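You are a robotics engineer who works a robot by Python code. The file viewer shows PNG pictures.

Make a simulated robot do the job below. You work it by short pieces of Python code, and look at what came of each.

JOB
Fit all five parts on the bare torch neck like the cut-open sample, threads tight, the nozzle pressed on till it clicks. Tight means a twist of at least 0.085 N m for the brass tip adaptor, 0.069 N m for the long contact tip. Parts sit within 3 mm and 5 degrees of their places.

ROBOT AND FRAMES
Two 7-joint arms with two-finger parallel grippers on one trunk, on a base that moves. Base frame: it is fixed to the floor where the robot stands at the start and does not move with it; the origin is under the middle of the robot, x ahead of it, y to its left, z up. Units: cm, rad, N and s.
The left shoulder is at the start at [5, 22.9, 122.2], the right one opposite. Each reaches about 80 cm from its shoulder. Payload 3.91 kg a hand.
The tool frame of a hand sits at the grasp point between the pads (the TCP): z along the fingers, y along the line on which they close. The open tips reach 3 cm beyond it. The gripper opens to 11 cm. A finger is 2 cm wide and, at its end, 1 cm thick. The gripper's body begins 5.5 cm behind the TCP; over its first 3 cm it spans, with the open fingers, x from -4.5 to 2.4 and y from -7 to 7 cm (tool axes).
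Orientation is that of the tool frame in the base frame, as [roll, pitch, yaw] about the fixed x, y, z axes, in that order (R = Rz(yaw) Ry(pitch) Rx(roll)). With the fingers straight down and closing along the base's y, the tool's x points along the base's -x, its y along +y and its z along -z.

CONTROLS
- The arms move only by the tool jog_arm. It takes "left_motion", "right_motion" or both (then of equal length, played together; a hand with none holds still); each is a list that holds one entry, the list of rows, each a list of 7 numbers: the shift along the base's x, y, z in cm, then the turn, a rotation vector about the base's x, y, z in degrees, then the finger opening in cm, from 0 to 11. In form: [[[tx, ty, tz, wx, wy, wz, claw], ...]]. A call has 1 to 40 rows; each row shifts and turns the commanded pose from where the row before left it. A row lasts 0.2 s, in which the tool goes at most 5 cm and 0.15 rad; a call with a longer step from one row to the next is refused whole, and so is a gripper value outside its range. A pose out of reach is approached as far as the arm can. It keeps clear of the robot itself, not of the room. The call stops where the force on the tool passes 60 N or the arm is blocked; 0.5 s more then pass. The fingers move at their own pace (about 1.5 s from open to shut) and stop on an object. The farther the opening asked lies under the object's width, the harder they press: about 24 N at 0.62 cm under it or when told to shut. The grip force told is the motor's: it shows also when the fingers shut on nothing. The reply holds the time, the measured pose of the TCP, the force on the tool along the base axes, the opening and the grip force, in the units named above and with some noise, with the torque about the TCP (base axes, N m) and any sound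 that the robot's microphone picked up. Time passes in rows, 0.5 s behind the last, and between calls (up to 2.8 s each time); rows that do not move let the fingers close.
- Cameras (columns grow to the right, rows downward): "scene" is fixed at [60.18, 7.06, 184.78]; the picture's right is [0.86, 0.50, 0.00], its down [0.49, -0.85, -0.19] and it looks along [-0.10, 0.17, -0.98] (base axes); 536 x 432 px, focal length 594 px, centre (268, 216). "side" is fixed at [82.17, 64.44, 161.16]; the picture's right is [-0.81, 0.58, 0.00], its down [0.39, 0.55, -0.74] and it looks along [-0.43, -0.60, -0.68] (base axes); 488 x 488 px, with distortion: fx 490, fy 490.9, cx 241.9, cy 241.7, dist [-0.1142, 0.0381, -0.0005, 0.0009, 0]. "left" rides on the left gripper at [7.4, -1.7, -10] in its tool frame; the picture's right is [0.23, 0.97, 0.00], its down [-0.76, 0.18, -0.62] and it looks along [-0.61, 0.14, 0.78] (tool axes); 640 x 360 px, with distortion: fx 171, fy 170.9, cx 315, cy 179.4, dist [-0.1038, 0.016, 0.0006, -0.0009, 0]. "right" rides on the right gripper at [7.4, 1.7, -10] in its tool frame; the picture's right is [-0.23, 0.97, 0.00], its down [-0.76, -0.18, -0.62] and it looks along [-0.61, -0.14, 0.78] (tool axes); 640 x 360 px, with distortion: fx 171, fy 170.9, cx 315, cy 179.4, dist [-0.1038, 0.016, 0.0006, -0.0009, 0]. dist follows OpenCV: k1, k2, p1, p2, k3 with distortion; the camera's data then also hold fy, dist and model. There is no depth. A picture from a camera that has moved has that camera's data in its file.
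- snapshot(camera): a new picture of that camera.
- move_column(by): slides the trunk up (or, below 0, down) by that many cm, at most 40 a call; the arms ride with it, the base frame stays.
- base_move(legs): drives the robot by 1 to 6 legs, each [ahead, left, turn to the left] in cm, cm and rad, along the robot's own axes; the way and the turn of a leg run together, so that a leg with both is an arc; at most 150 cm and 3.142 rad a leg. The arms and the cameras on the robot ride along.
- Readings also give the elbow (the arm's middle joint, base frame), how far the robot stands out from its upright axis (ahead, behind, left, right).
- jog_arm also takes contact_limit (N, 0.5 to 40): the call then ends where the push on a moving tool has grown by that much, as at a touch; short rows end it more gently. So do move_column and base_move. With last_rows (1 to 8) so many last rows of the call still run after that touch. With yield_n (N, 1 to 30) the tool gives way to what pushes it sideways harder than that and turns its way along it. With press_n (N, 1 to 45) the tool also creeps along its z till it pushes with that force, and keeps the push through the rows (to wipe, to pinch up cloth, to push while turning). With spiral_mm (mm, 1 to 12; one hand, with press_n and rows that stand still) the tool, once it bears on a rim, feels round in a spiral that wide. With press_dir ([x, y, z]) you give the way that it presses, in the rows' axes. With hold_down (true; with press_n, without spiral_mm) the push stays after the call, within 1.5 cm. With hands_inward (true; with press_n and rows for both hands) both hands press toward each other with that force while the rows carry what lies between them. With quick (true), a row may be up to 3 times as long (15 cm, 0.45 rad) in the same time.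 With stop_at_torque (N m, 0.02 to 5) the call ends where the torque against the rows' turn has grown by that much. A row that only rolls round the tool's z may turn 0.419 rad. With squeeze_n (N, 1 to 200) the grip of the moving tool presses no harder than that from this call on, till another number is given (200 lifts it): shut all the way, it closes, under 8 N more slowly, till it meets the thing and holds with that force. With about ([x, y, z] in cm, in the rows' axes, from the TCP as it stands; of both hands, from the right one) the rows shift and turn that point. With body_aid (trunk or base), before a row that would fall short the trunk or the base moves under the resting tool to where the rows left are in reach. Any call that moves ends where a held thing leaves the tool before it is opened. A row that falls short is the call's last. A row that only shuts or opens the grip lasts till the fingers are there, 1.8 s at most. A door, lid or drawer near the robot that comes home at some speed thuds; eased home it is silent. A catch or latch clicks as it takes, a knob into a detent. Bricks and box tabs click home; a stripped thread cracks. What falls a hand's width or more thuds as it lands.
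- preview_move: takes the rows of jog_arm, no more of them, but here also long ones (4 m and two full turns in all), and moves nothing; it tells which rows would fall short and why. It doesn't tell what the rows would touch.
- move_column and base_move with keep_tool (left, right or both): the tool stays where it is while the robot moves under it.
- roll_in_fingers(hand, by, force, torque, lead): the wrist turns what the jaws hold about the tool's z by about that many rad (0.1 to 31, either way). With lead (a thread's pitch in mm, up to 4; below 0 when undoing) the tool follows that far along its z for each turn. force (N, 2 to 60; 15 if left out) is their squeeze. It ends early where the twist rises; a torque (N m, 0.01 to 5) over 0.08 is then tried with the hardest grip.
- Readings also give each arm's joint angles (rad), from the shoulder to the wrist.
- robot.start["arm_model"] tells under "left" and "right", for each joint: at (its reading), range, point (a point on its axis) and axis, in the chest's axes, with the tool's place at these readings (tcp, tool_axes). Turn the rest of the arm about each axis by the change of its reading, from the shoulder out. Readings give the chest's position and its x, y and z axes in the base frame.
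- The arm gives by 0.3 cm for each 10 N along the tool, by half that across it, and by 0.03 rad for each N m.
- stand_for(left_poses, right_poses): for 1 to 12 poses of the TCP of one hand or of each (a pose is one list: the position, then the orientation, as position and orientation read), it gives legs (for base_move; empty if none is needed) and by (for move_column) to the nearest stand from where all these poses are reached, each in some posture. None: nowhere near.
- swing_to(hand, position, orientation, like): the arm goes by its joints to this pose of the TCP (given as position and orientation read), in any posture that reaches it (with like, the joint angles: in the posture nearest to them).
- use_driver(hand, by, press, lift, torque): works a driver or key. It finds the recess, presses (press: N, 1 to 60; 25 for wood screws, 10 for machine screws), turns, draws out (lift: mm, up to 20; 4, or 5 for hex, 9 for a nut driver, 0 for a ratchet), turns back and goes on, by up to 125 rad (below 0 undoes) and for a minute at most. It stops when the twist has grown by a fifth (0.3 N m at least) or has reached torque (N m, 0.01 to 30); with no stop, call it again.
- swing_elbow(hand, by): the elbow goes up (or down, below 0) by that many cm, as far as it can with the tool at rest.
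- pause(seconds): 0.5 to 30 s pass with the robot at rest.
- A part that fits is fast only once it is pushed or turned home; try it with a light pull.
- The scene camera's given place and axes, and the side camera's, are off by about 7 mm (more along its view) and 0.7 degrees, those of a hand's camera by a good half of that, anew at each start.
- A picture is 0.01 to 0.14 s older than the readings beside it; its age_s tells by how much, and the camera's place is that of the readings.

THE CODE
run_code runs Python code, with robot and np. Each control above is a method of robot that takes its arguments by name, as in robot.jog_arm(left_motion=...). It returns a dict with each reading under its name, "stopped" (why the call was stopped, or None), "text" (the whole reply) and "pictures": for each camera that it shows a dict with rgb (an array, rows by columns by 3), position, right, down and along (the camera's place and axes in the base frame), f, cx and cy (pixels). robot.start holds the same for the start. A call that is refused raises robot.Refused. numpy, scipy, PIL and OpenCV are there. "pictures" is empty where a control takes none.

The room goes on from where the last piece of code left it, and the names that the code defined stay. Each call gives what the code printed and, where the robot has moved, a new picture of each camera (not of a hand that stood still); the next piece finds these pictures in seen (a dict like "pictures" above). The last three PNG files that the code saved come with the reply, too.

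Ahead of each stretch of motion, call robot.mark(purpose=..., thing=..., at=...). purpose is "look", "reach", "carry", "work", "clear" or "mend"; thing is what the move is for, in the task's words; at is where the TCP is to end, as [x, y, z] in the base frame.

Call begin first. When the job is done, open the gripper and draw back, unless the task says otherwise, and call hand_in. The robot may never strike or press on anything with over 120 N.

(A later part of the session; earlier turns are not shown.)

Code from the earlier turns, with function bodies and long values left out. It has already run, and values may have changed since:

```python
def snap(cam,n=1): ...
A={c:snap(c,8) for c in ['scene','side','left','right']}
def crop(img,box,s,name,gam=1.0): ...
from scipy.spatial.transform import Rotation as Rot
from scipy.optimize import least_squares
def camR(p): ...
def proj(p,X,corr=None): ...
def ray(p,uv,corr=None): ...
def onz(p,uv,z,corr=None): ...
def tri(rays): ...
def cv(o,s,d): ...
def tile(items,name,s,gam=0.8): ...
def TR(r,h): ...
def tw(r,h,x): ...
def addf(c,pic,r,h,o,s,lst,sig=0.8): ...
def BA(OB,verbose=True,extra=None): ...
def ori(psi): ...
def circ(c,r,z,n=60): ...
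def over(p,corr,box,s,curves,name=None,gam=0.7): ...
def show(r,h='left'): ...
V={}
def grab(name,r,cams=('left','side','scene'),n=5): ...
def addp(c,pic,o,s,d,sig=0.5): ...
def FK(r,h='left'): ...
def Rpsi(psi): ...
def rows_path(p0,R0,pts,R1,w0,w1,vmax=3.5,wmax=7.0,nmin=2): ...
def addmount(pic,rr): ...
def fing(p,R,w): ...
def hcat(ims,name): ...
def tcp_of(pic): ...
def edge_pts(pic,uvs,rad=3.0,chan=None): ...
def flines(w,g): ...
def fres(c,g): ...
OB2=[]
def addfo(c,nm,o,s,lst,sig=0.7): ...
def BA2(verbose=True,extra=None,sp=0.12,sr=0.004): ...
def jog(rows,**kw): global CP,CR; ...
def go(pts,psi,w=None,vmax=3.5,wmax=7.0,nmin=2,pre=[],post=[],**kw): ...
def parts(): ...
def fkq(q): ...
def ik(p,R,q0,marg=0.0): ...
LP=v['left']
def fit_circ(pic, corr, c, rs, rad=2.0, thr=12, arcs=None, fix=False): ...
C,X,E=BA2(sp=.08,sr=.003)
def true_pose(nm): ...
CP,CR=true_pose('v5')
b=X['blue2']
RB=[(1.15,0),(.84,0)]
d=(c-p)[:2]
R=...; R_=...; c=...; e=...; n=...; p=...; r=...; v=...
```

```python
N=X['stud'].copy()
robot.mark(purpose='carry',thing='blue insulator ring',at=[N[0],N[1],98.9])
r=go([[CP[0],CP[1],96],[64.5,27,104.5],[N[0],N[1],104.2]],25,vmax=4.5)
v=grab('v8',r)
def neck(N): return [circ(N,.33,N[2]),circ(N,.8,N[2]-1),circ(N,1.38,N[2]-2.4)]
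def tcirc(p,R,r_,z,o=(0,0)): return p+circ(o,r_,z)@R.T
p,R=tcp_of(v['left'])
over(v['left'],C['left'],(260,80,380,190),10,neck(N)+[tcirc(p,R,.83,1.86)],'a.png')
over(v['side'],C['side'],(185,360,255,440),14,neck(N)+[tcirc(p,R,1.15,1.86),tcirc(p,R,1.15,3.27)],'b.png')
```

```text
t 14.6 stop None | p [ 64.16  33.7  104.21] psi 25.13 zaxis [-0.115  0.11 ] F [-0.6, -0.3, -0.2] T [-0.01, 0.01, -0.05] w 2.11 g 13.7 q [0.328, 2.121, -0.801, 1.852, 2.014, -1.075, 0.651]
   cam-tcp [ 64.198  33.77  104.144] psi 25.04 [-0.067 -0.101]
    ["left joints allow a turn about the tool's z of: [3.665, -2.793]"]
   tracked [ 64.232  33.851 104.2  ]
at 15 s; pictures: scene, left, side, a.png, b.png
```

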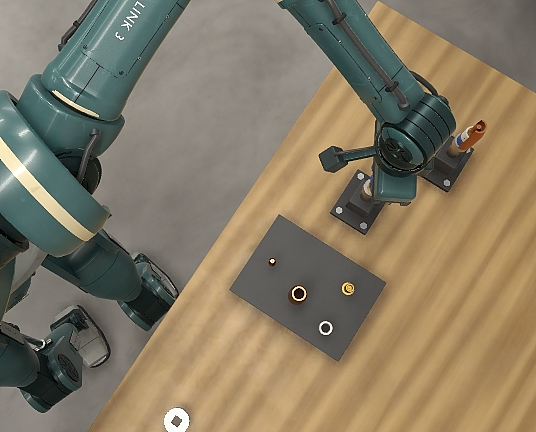

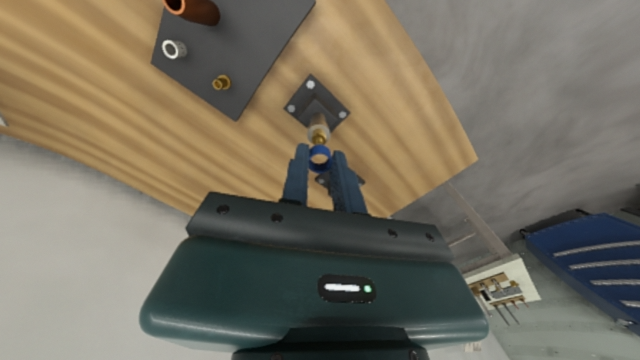

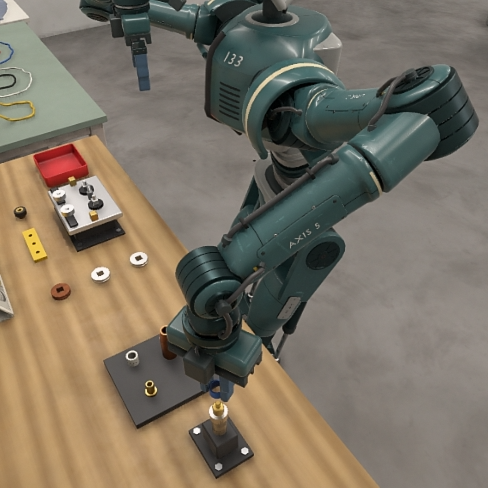

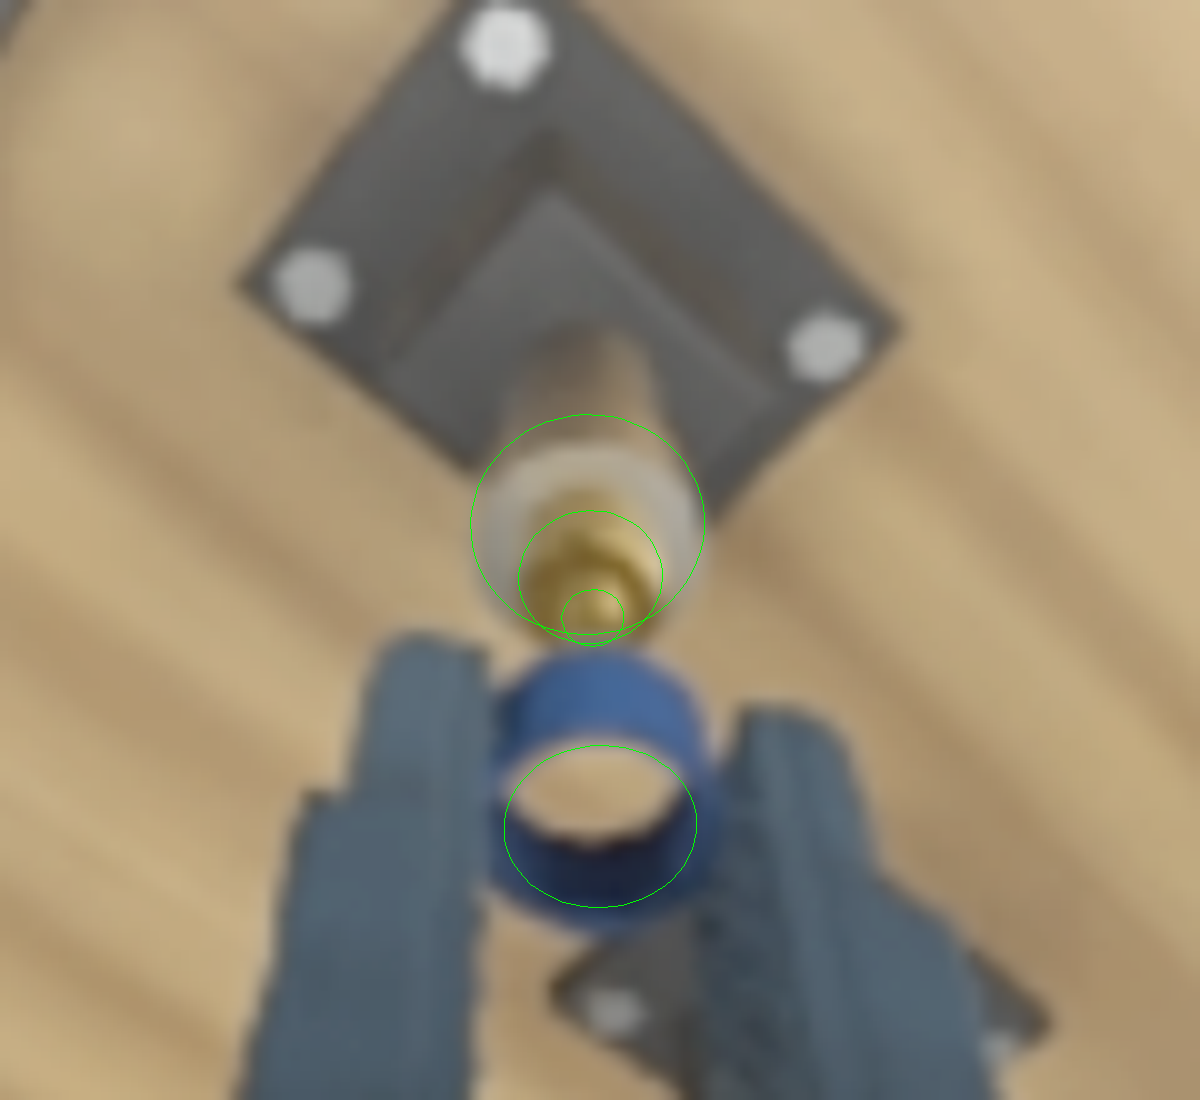

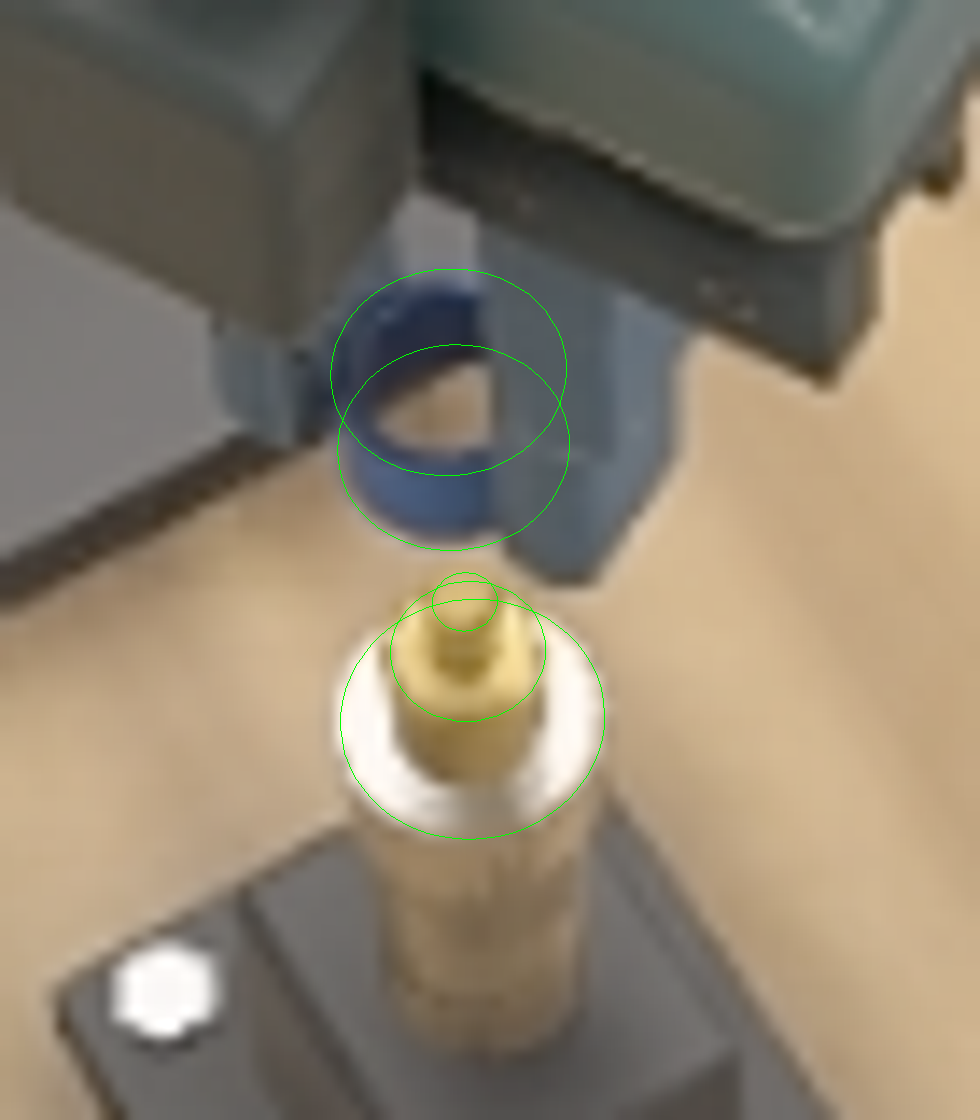

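```python
col=N+[0.05,0.03,-2.4]; ims=[]
for c_,pic,c0,rs,box,s in [('scene',A['scene'],col,[(1.38,0)],(358,173,388,203),14),('side',A['side'],col,[(1.38,0,(-60,180))],(203,393,233,423),14),('left',v['left'],col+[.2,.05,0],[(1.38,0,(70,340))],(300,115,340,150),12),('left',V['v1']['left'],col,[(1.38,0)],(288,88,310,110),14)]:
    c,R_,n,e=fit_circ(pic,C[c_],c0,rs,1.3,thr=8); print(c_,c,R_,n,e)
    OB2.append((c_,pic,'col',proj(pic,c,C[c_])[0],0.25 if c_!='left' else .4)); ims.append(over(pic,C[c_],box,s,[circ(c,R_[0],c[2]),circ(c,.78,c[2]+1.4),circ(c,.78,c[2])],gam=1))
hcat(ims,'a.png')
addp('left',v['left'],(260,80),10,dict(B4=(505,46),B3=(313,285),B1=(826,346),S4=(612,1012)),0.3)
for k,rs in [('white',[(1.08,0),(.7,0)]),('ada',[(.68,0)])]:
    c,R_,n,e=fit_circ(v['left'],C['left'],X[k],rs); print(k,c-X[k],R_,n,e)
    OB2.append(('left',v['left'],k,proj(v['left'],c,C['left'])[0],0.4))
def ex(C,X,E):
    bc=(X['B1']+X['B2']+X['B3']+X['B4'])/4
    return np.r_[(X['col']-bc)[:2]/.02,(X['stud']-bc)[:2]/.02]
C,X,E=BA2(sp=.08,sr=.003,extra=ex); print(true_pose('v8')[0])
over(v['left'],C['left'],(140,0,340,130),7,parts(),'b.png')
```

```text
scene [64.348 33.988 95.597] [1.379] 47 0.09711890668693025
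side [64.264 33.803 95.597] [1.368] 33 0.06257176338083177
left [64.466 34.044 95.597] [1.374] 34 0.18255577195782047
left [64.488 33.927 95.597] [1.387] 44 0.20410720441432414
white [0.09  0.126 0.   ] [1.075 0.691] 96 0.10042953089548098
ada [0.109 0.15  0.   ] [0.693] 47 0.10127048927813251
scene [ 0.163 -0.064  1.471] [ 0.361 -0.655 -0.469]
side [ 0.019  0.078 -0.47 ] [-0.316 -0.084  0.085]
left [-0.385 -0.083 -0.769] [-0.261 -0.038 -0.339]
right [-0.252  0.191 -0.373] [-0.049 -0.209  0.261]
B1 [62.103 37.523 86.26 ] [0.061 0.063 0.103]
B2 [66.915 37.261 86.262] [0.067 0.066 0.103]
B3 [66.522 30.274 86.264] [0.06  0.059 0.102]
B4 [61.711 30.554 86.262] [0.059 0.06  0.104]
M1 [53.368 25.013 86.192] [0.052 0.058 0.093]
M2 [74.128 23.821 86.187] [0.074 0.064 0.093]
M3 [73.304  8.953 86.186] [0.074 0.066 0.093]
M4 [52.47  10.175 86.186] [0.057 0.064 0.094]
S1 [70.897 51.02  86.263] [0.098 0.102 0.104]
S3 [75.28  43.748 86.262] [0.096 0.095 0.104]
S4 [70.5   44.016 86.262] [0.092 0.091 0.104]
TC [49.592 68.805 84.424] [0.178 0.439 0.595]
W1 [ 55.626 -11.598  85.831] [0.123 0.156 0.266]
W2 [ 64.677 -11.992  85.971] [0.165 0.258 0.294]
ada [69.121 19.757 88.872] [0.064 0.057 0.116]
blue [58.125 21.794 87.602] [0.054 0.055 0.089]
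blue2 [65.008 20.217 87.603] [0.053 0.049 0.087]
col [64.324 33.911 95.822] [0.05  0.049 0.09 ]
noz [62.476 14.617 93.097] [0.052 0.045 0.088]
stip [ 73.093  47.378 102.459] [0.112 0.145 0.245]
stud [64.298 33.898 97.999] [0.053 0.052 0.136]
tip [56.368 17.382 88.907] [0.045 0.047 0.096]
white [68.876 12.393 88.205] [0.066 0.054 0.099]
v0 dp [ 0.034 -0.059  0.   ] dr [-0.024  0.004 -0.001] read-cam [-0.01  -0.062  0.01 ]
v1 dp [-0.013  0.011  0.056] dr [-0.059  0.14  -0.009] read-cam [-0.024  0.062 -0.014]
v2 dp [ 0.013  0.05  -0.007] dr [ 0.086 -0.021  0.046] read-cam [0.079 0.139 0.04 ]
v3 dp [ 0.057 -0.113 -0.007] dr [-0.048 -0.027  0.029] read-cam [-0.048 -0.125 -0.036]
v4 dp [ 0.013  0.025 -0.003] dr [ 0.025 -0.033 -0.07 ] read-cam [0.204 0.1   0.082]
v5 dp [-0.036  0.056 -0.016] dr [-0.01  -0.037 -0.051] read-cam [0.13  0.057 0.11 ]
v8 dp [-0.052 -0.056  0.003] dr [-0.077  0.049 -0.061] read-cam [-0.038 -0.07   0.066]
[0.015 2.967 0.955]
res left v0 M4 [-0.81  -0.741]
res right None [ 29.551  -9.886 121.009] [0.905 1.394]
res left v1 M1 [ 0.014 -1.081]
res left v1 stud [-0.673  0.406]
res right None stud [ 1.109 -0.08 ]
resF scene v0 [-1.  -5.5  3. ] [ 0.148 -1.298]
[ 64.146  33.714 104.147]
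at 15 s; pictures: a.png, b.png
```

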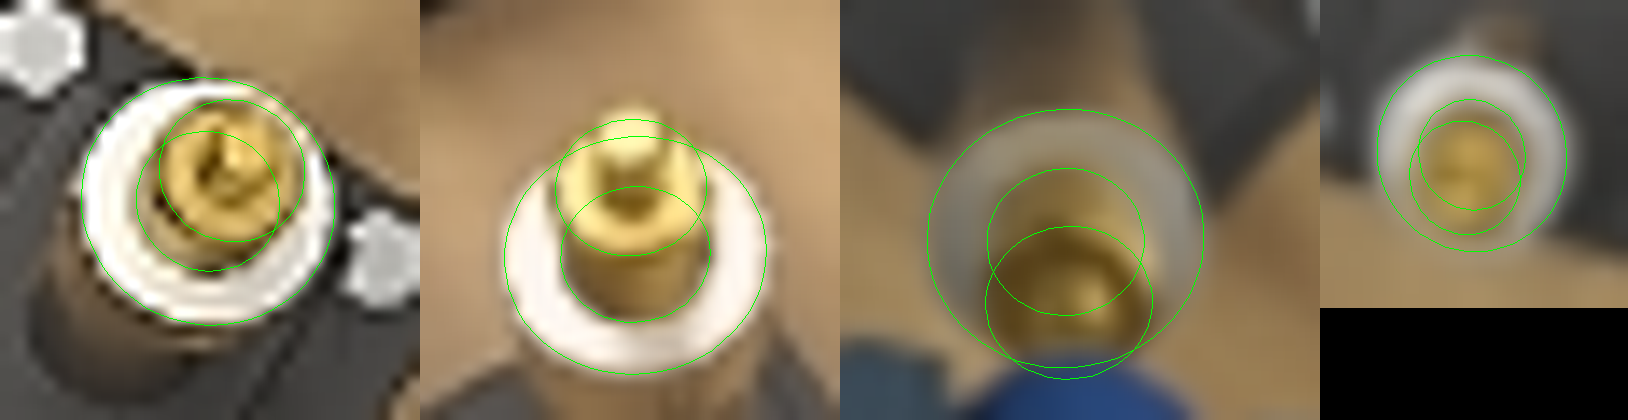

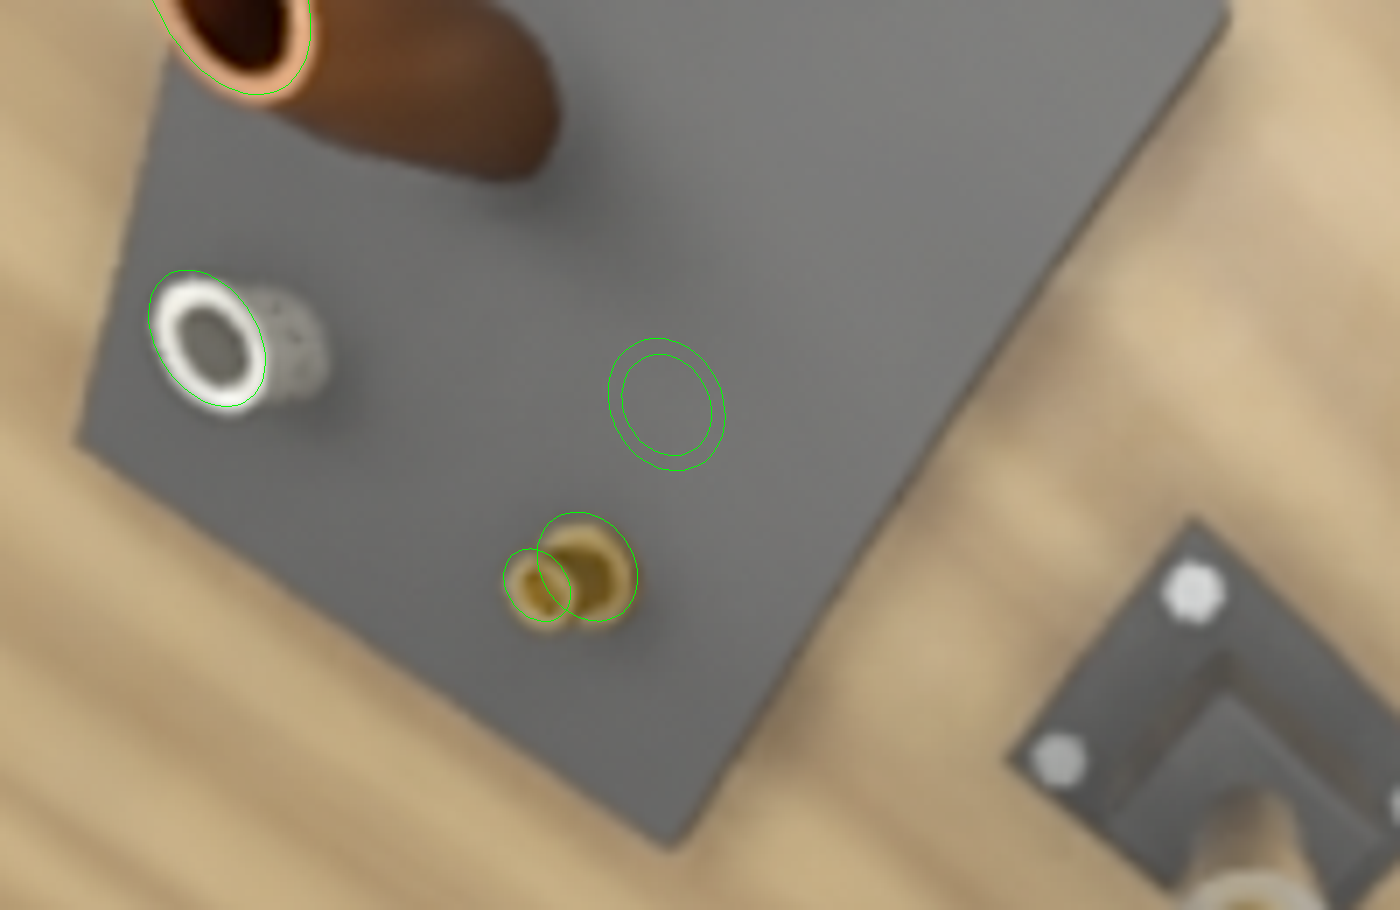

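```python
N=np.array([64.315,33.905,98.0]); ZC=X['col'][2]
def blob(pic,uv,rad):
    g=pic['f64'].mean(2); uv=np.array(uv,float)
    for it in range(4):
        x0,y0=int(uv[0]),int(uv[1]); k=int(rad)+3
        yy,xx=np.mgrid[y0-k:y0+k+1,x0-k:x0+k+1]; a=g[y0-k:y0+k+1,x0-k:x0+k+1]; d=np.hypot(xx+.5-uv[0],yy+.5-uv[1])
        hi=np.median(a[d<rad*.5]); lo=np.percentile(a[(d>rad)&(d<rad+2)],30)
        w=np.clip((a-lo)/(hi-lo+1e-6)*2-.5,0,1)*(d<rad+1.2); uv=np.array([((xx+.5)*w).sum(),((yy+.5)*w).sum()])/(w.sum()+1e-9)
    return uv,w.sum()/(np.pi*rad**2),hi-lo
RS=dict(white=[(1.075,0),(.7,0)],noz=[(1.09,0),(.82,0)],tip=[(.335,0)],ada=[(.68,0)])
def localize(nm,bolts=('B1','B3','B4'),circs=('white',),verbose=True):
    pic=V[nm]['left']; p,R=tcp_of(pic); ob=[]
    for k in bolts:
        uv=proj(pic,X[k],C['left'])[0]; rad=np.linalg.norm(proj(pic,circ(X[k],.62,X[k][2]),C['left'])-uv,axis=1).mean()
        u2,ar,ct=blob(pic,uv,rad)
        if verbose: print('  ',k,u2-uv,'area %.2f contrast %.0f'%(ar,ct))
        if ct>20 and np.linalg.norm(u2-uv)<4: ob.append((X[k],u2,.3))
    for k in circs:
        c,R_,n,e=fit_circ(pic,C['left'],X[k],RS[k],2.5)
        if verbose: print('  ',k,c-X[k],R_,n,e)
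        ob.append((X[k],proj(pic,c,C['left'])[0],.3))
    pr,Rr=TR(V[nm]['r'],'left'); dr=Rot.from_matrix(Rr@R.T).as_rotvec()
    def f(e):
        Q=p+Rot.from_rotvec(-e[3:]).apply(np.array([o[0] for o in ob])-p-e[:3])
        return np.r_[((proj(pic,Q,C['left'])-[o[1] for o in ob])/np.array([o[2] for o in ob])[:,None]).ravel(),e[:3]/[.06,.06,.03],e[3:]/.0015,(e[:3]-(pr-p))/.1,(e[3:]-dr)/.002]
    s=least_squares(f,np.zeros(6),loss='soft_l1'); E[nm]=s.x; pt,Rt=true_pose(nm)
    print('true',pt,'tilt',np.degrees(Rt[:2,2]),'tip axis',pt+3*Rt[:,2],'res',s.fun[:2*len(ob)]*.3); return pt,Rt
CP,CR=localize('v8')
r=go([[N[0],N[1],100.8]],25,vmax=1.5,contact_limit=4)
v=grab('v9',r); p,R=localize('v9')
def neck(N): return [circ(N,.33,N[2]),circ(N,.78,ZC+1.4),circ(N,1.38,ZC)]
def nom(nm,cs):
    p,_=tcp_of(V[nm]['left']); return [p+Rot.from_rotvec(-E[nm][3:]).apply(c-p-E[nm][:3]) for c in cs]
over(v['left'],C['left'],(260,80,380,190),10,nom('v9',neck(N)+[tcirc(p,R,.83,1.86)]),'a.png')
over(v['side'],C['side'],(185,360,255,440),14,neck(N)+[tcirc(p,R,1.15,1.86),tcirc(p,R,1.15,3.27)],'b.png')
```

```text
B1 [-0.139  0.703] area 0.79 contrast 85
   B3 [0.084 0.497] area 0.85 contrast 77
   B4 [-0.056  0.767] area 0.86 contrast 128
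   white [ 0.065 -0.123  0.   ] [0.889 0.883] 82 0.30540945228378485
true [ 64.155  33.727 104.125] tilt [-0.109 -0.008] tip axis [ 64.149  33.726 101.125] res [-0.03  -0.327 -0.222 -0.158 -0.059 -0.377  0.744  0.337]
t 16.3 stop None | p [ 64.61  34.11 100.91] psi 25.13 zaxis [-0.115  0.11 ] F [1.1, -0.9, 0.1] T [0.0, 0.0, -0.05] w 2.11 g 13.4 q [0.295, 2.054, -0.829, 1.829, 1.96, -1.016, 0.667]
   cam-tcp [ 64.382  33.955 100.803] psi 25.06 [-0.147 -0.141]
    ["left joints allow a turn about the tool's z of: [3.665, -2.967]"]
   tracked [ 64.315  33.905 100.8  ]
   B1 [-0.279 -0.97 ] area 0.82 contrast 82
   B3 [-0.25  -1.337] area 0.84 contrast 99
   B4 [-0.35  -1.263] area 0.85 contrast 115
   white [-0.131 -0.088  0.   ] [1.071 0.699] 96 0.1054326402228194
true [ 64.474  34.057 100.831] tilt [-0.124 -0.092] tip axis [64.467 34.052 97.831] res [ 0.141 -0.056 -0.019  0.253  0.13   0.054 -0.184  0.033]
at 16 s; pictures: scene, left, side, a.png, b.png
```

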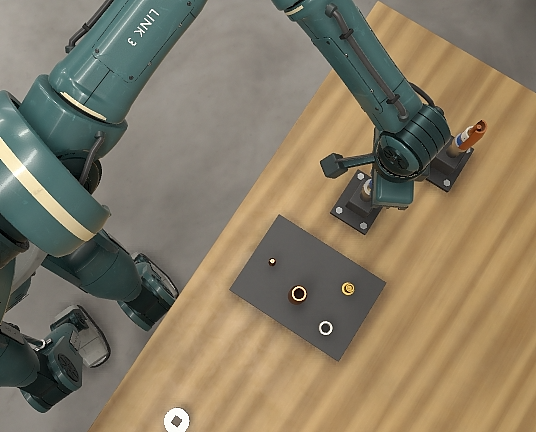

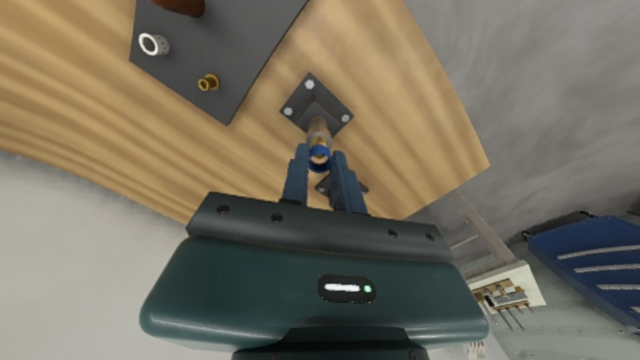

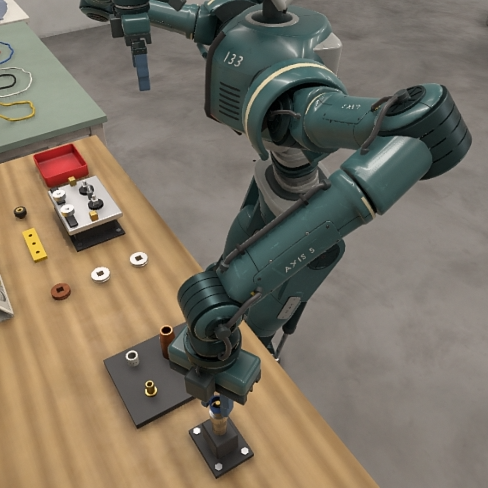

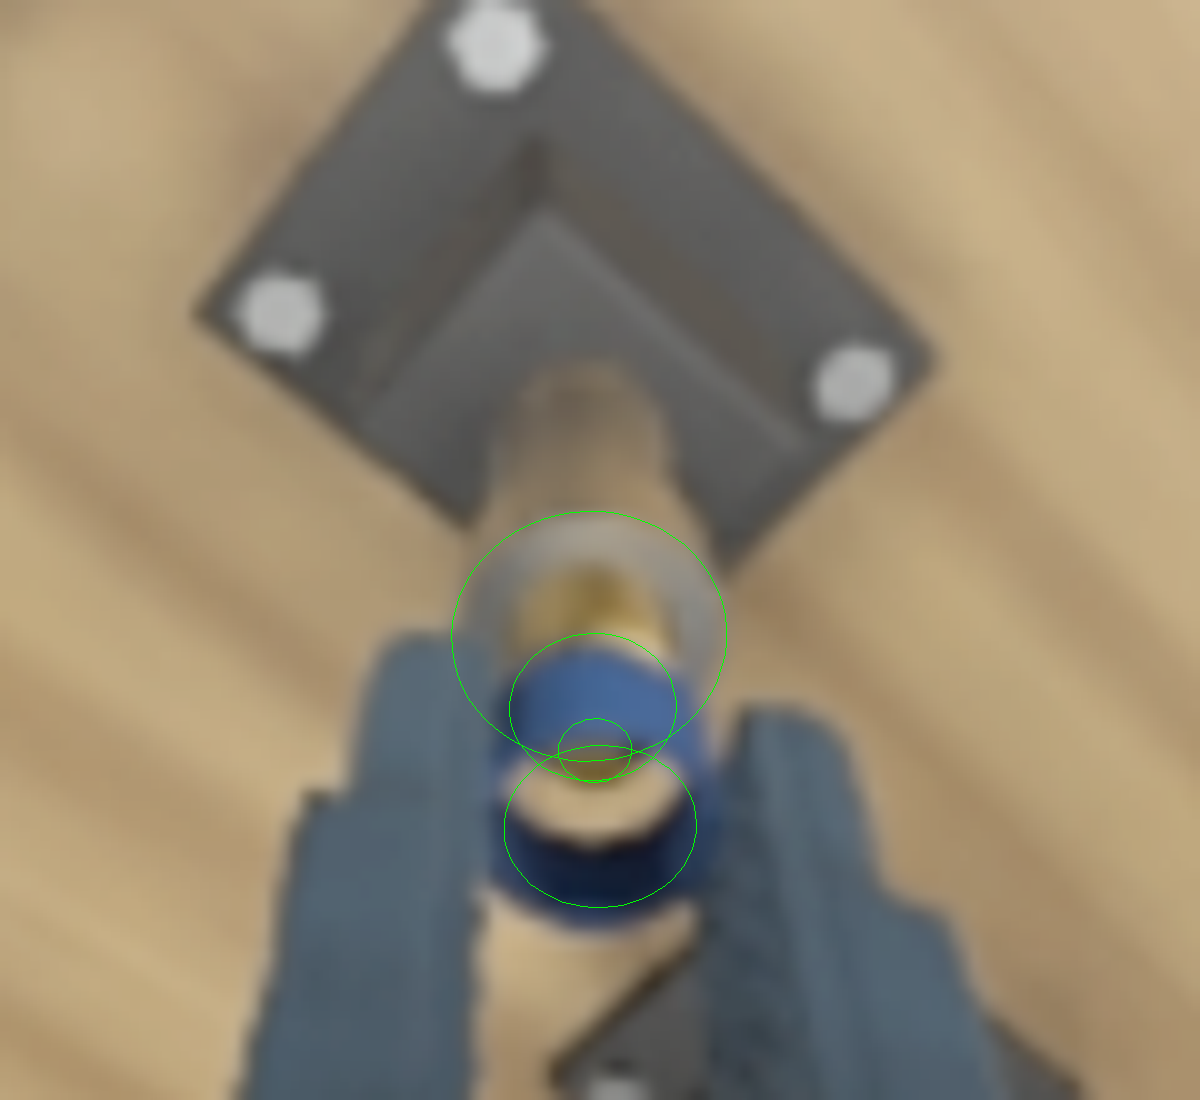

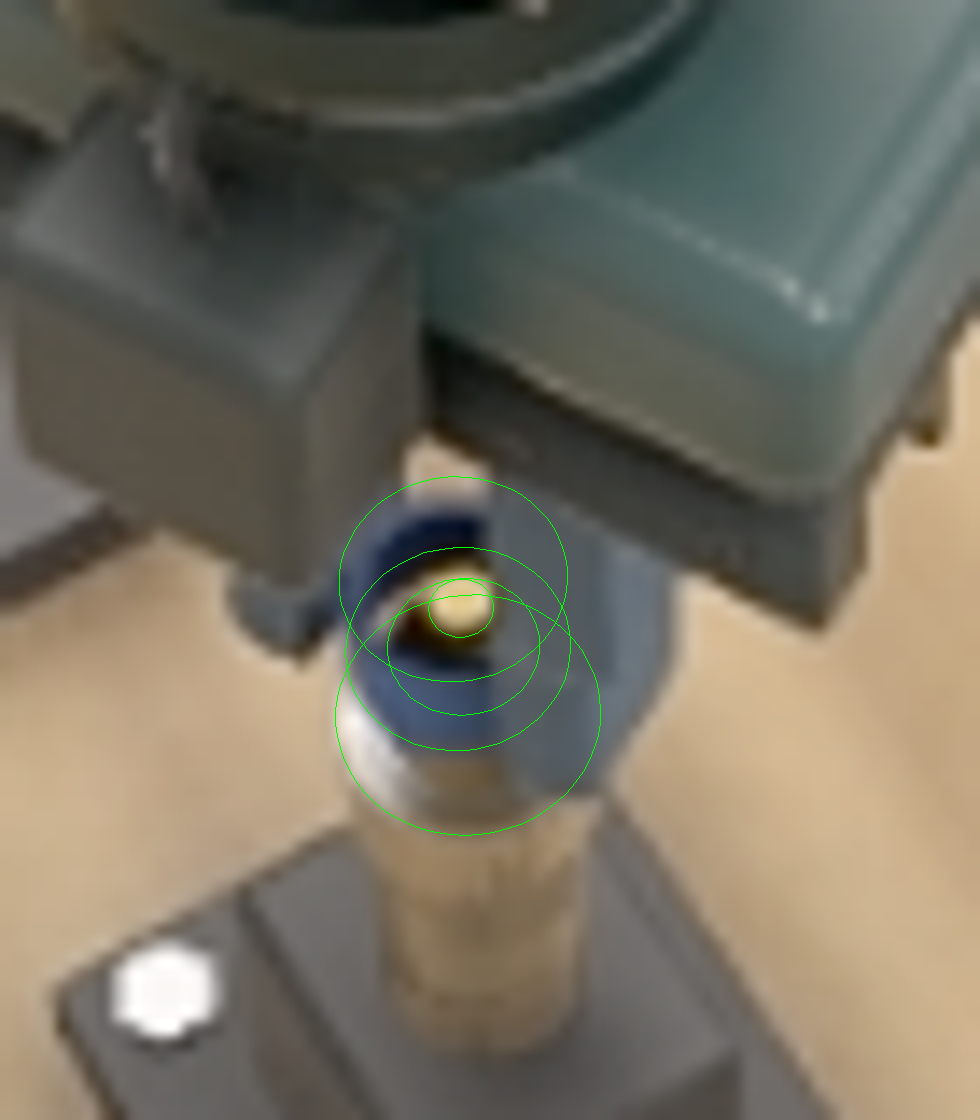

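```python
CP,CR=p,R
d=N[:2]-(p+3*R[:,2])[:2]
rows=[[d[0],d[1],-0.02,0,0,0,0],[0,0,-0.08,0,0,0,0]]+[[0,0,-0.16,0,0,0,0]]*11
r=jog(rows,contact_limit=3)
v=grab('v10',r); p,R=localize('v10')
def viewN(nm,cs,box=(270,100,370,200)):
    v=V[nm]
    hcat([over(v['left'],C['left'],box,9,nom(nm,cs)),over(v['side'],C['side'],(193,365,243,430),14,cs)],'a.png')
    hcat([over(v['left'],C['left'],box,9,[]),over(v['side'],C['side'],(193,365,243,430),14,[])],'b.png')
viewN('v10',neck(N)+[tcirc(p,R,.83,1.86),tcirc(p,R,1.15,3.27)])
```

```text
t 19.2 stop None | p [64.24 33.89 99.11] psi 25.13 zaxis [-0.011  0.159] F [-1.3, 0.7, 2.6] T [-0.02, 0.05, -0.02] w 2.11 g 13.8 q [0.278, 2.028, -0.848, 1.836, 1.927, -0.977, 0.689]
   cam-tcp [64.275 33.887 99.05 ] psi 25.08 [-0.069 -0.023]
    ["left joints allow a turn about the tool's z of: [3.665, -2.967]"]
   tracked [64.321 33.91  98.971]
   B1 [-0.002  0.347] area 0.81 contrast 85
   B3 [ 0.36  -0.137] area 0.82 contrast 84
   B4 [0.132 0.236] area 0.83 contrast 127
   white [-0.019  0.134  0.   ] [1.068 0.701] 96 0.12087409648184783
true [64.25  33.84  99.097] tilt [-0.043 -0.045] tip axis [64.248 33.838 96.097] res [ 0.125 -0.139 -0.068  0.358  0.114  0.091 -0.394 -0.131]
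at 19 s; pictures: scene, left, side, a.png, b.png
```

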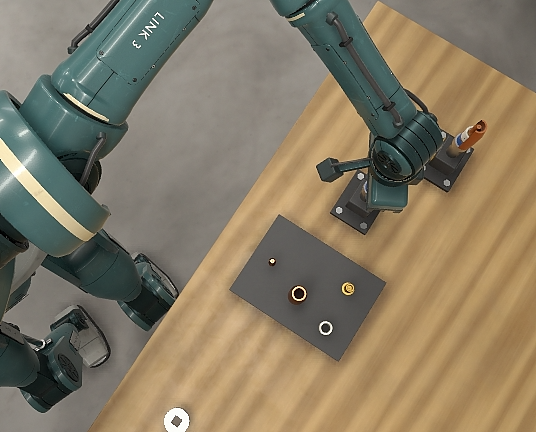

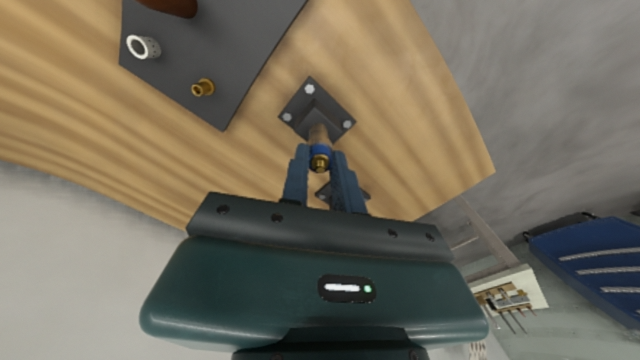

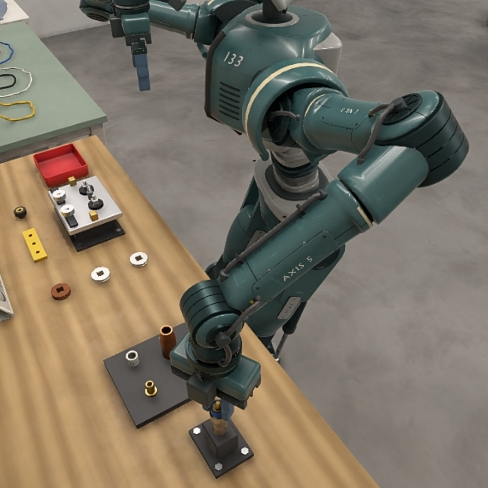

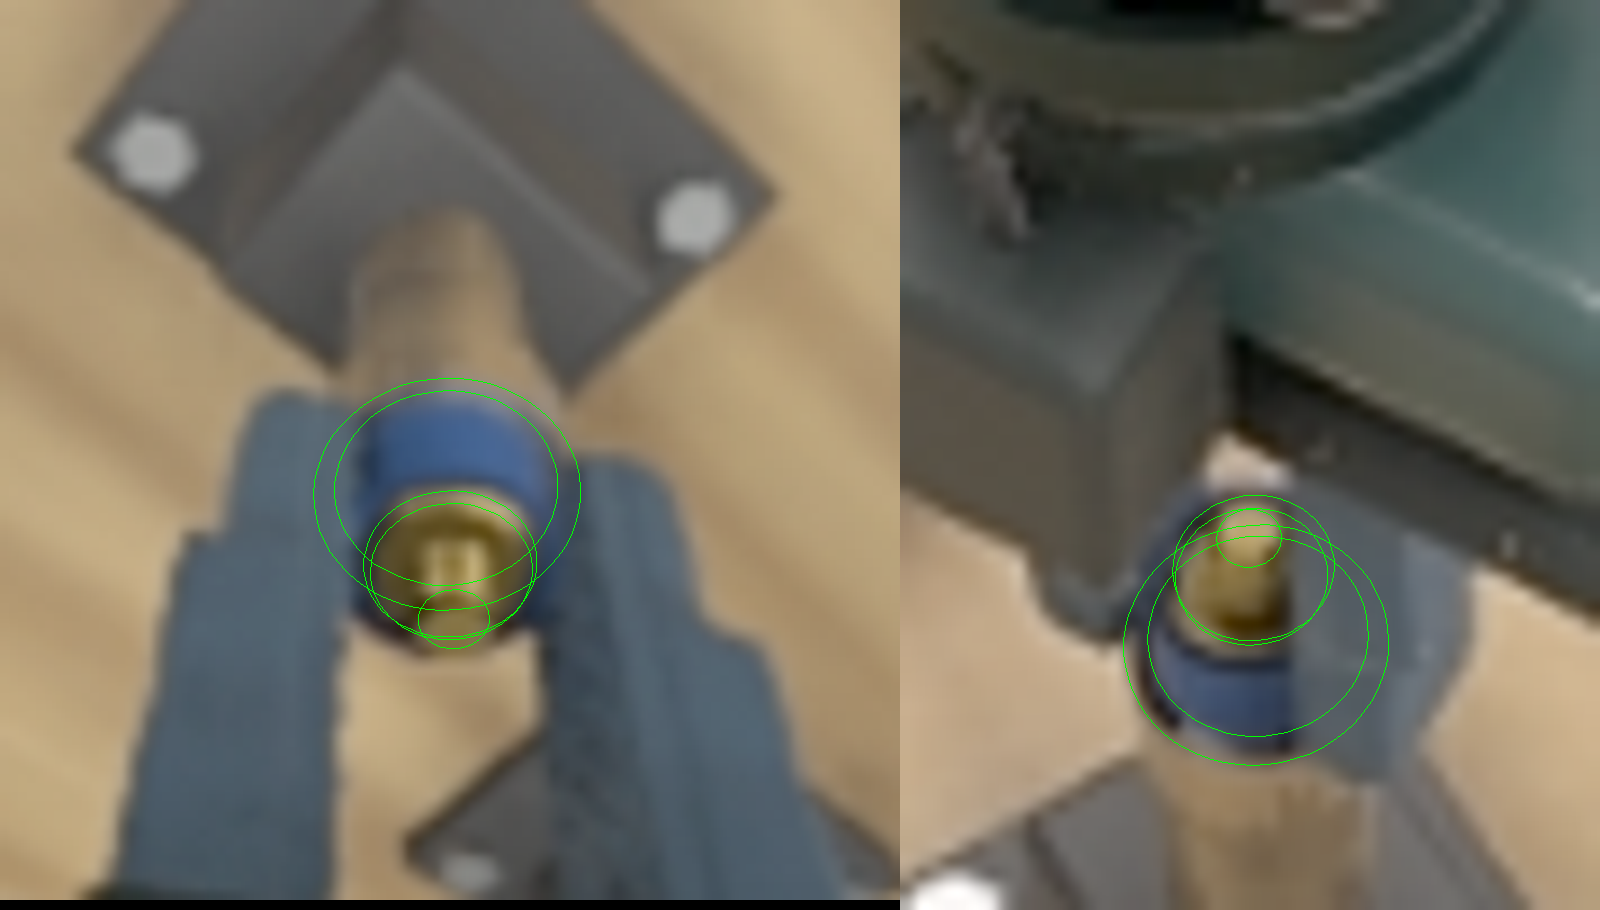

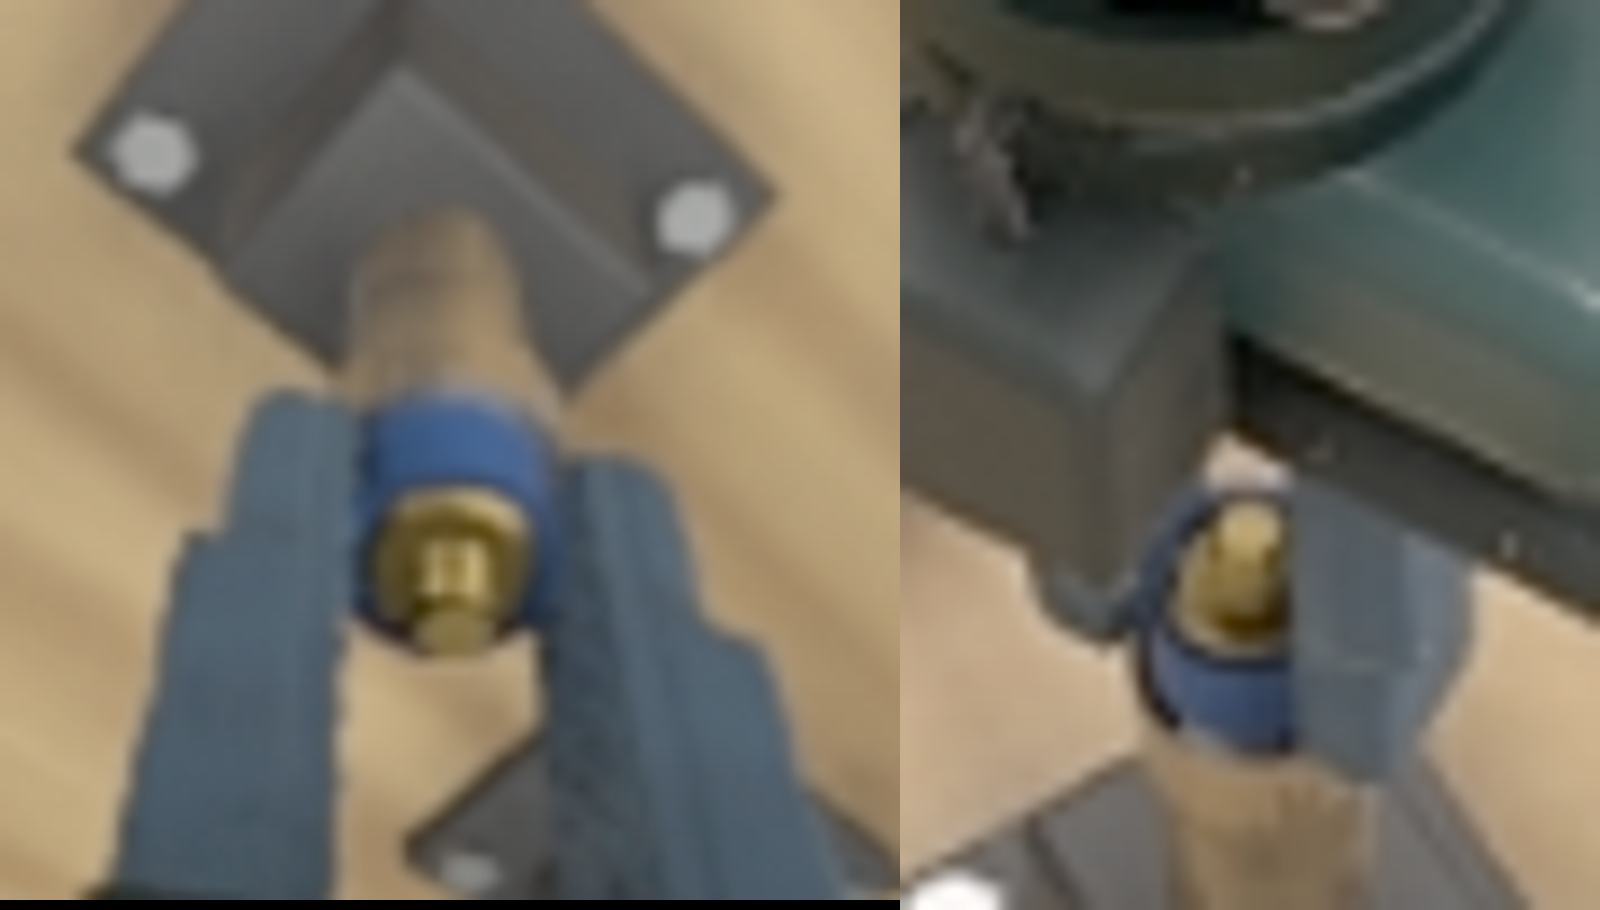

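```python
NCMD=CP.copy()
robot.mark(purpose='clear',thing='blue insulator ring',at=[N[0],N[1],102.5])
r=jog([[0,0,0,0,0,0,3.6],[0,0,.6,0,0,0,3.6],[0,0,1.5,0,0,0,3.6],[0,-.2,1.4,0,0,0,3.6]])
v=grab('v11',r)
a=X['ada']
c,R_,n,e=fit_circ(v['side'],C['side'],a,[(.7,0),(.37,0)],1.2); print('adaptor by side cam',c-a,R_,n,e)
if n>80 and np.linalg.norm(c-a)<.2:
    robot.mark(purpose='reach',thing='brass tip adaptor',at=[a[0],a[1],90.0])
    r=go([[66,27,103.5],[a[0],a[1],99],[a[0],a[1],92.3]],25,3.6,vmax=4)
    v=grab('v12',r)
over(v['left'],C['left'],(200,40,400,210),7,parts()[2:],'a.png')
over(v['side'],C['side'],(115,315,245,435),10,[circ(N,1.15,ZC+1.41)],'b.png')
```

```text
t 20.7 stop None | p [ 64.47  33.78 102.51] psi 25.13 zaxis [-0.115  0.11 ] F [-0.3, 0.2, -0.1] T [-0.02, -0.03, -0.02] w 3.61 g 0.0 q [0.298, 2.093, -0.81, 1.845, 1.991, -1.035, 0.661]
   cam-tcp [ 64.192  33.667 102.551] psi 24.94 [-0.032 -0.056]
    ["left joints allow a turn about the tool's z of: [3.665, -2.967]"]
   tracked [ 64.321  33.71  102.471]
adaptor by side cam [0.041 0.058 0.   ] [0.711 0.362] 96 0.09176492839945906
t 22.9 stop None | p [69.18 19.85 92.31] psi 24.79 zaxis [0.274 0.089] F [0.4, -0.2, -0.1] T [-0.01, -0.03, 0.01] w 3.61 g 0.0 q [-0.738, 1.937, 0.161, 1.847, 1.698, -0.92, 1.187]
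   cam-tcp [69.165 19.895 92.251] psi 24.74 [0.178 0.048]
    ["left joints allow a turn about the tool's z of: [4.189, -2.443]"]
   tracked [69.121 19.757 92.3  ]
at 23 s; pictures: scene, left, side, a.png, b.png
```

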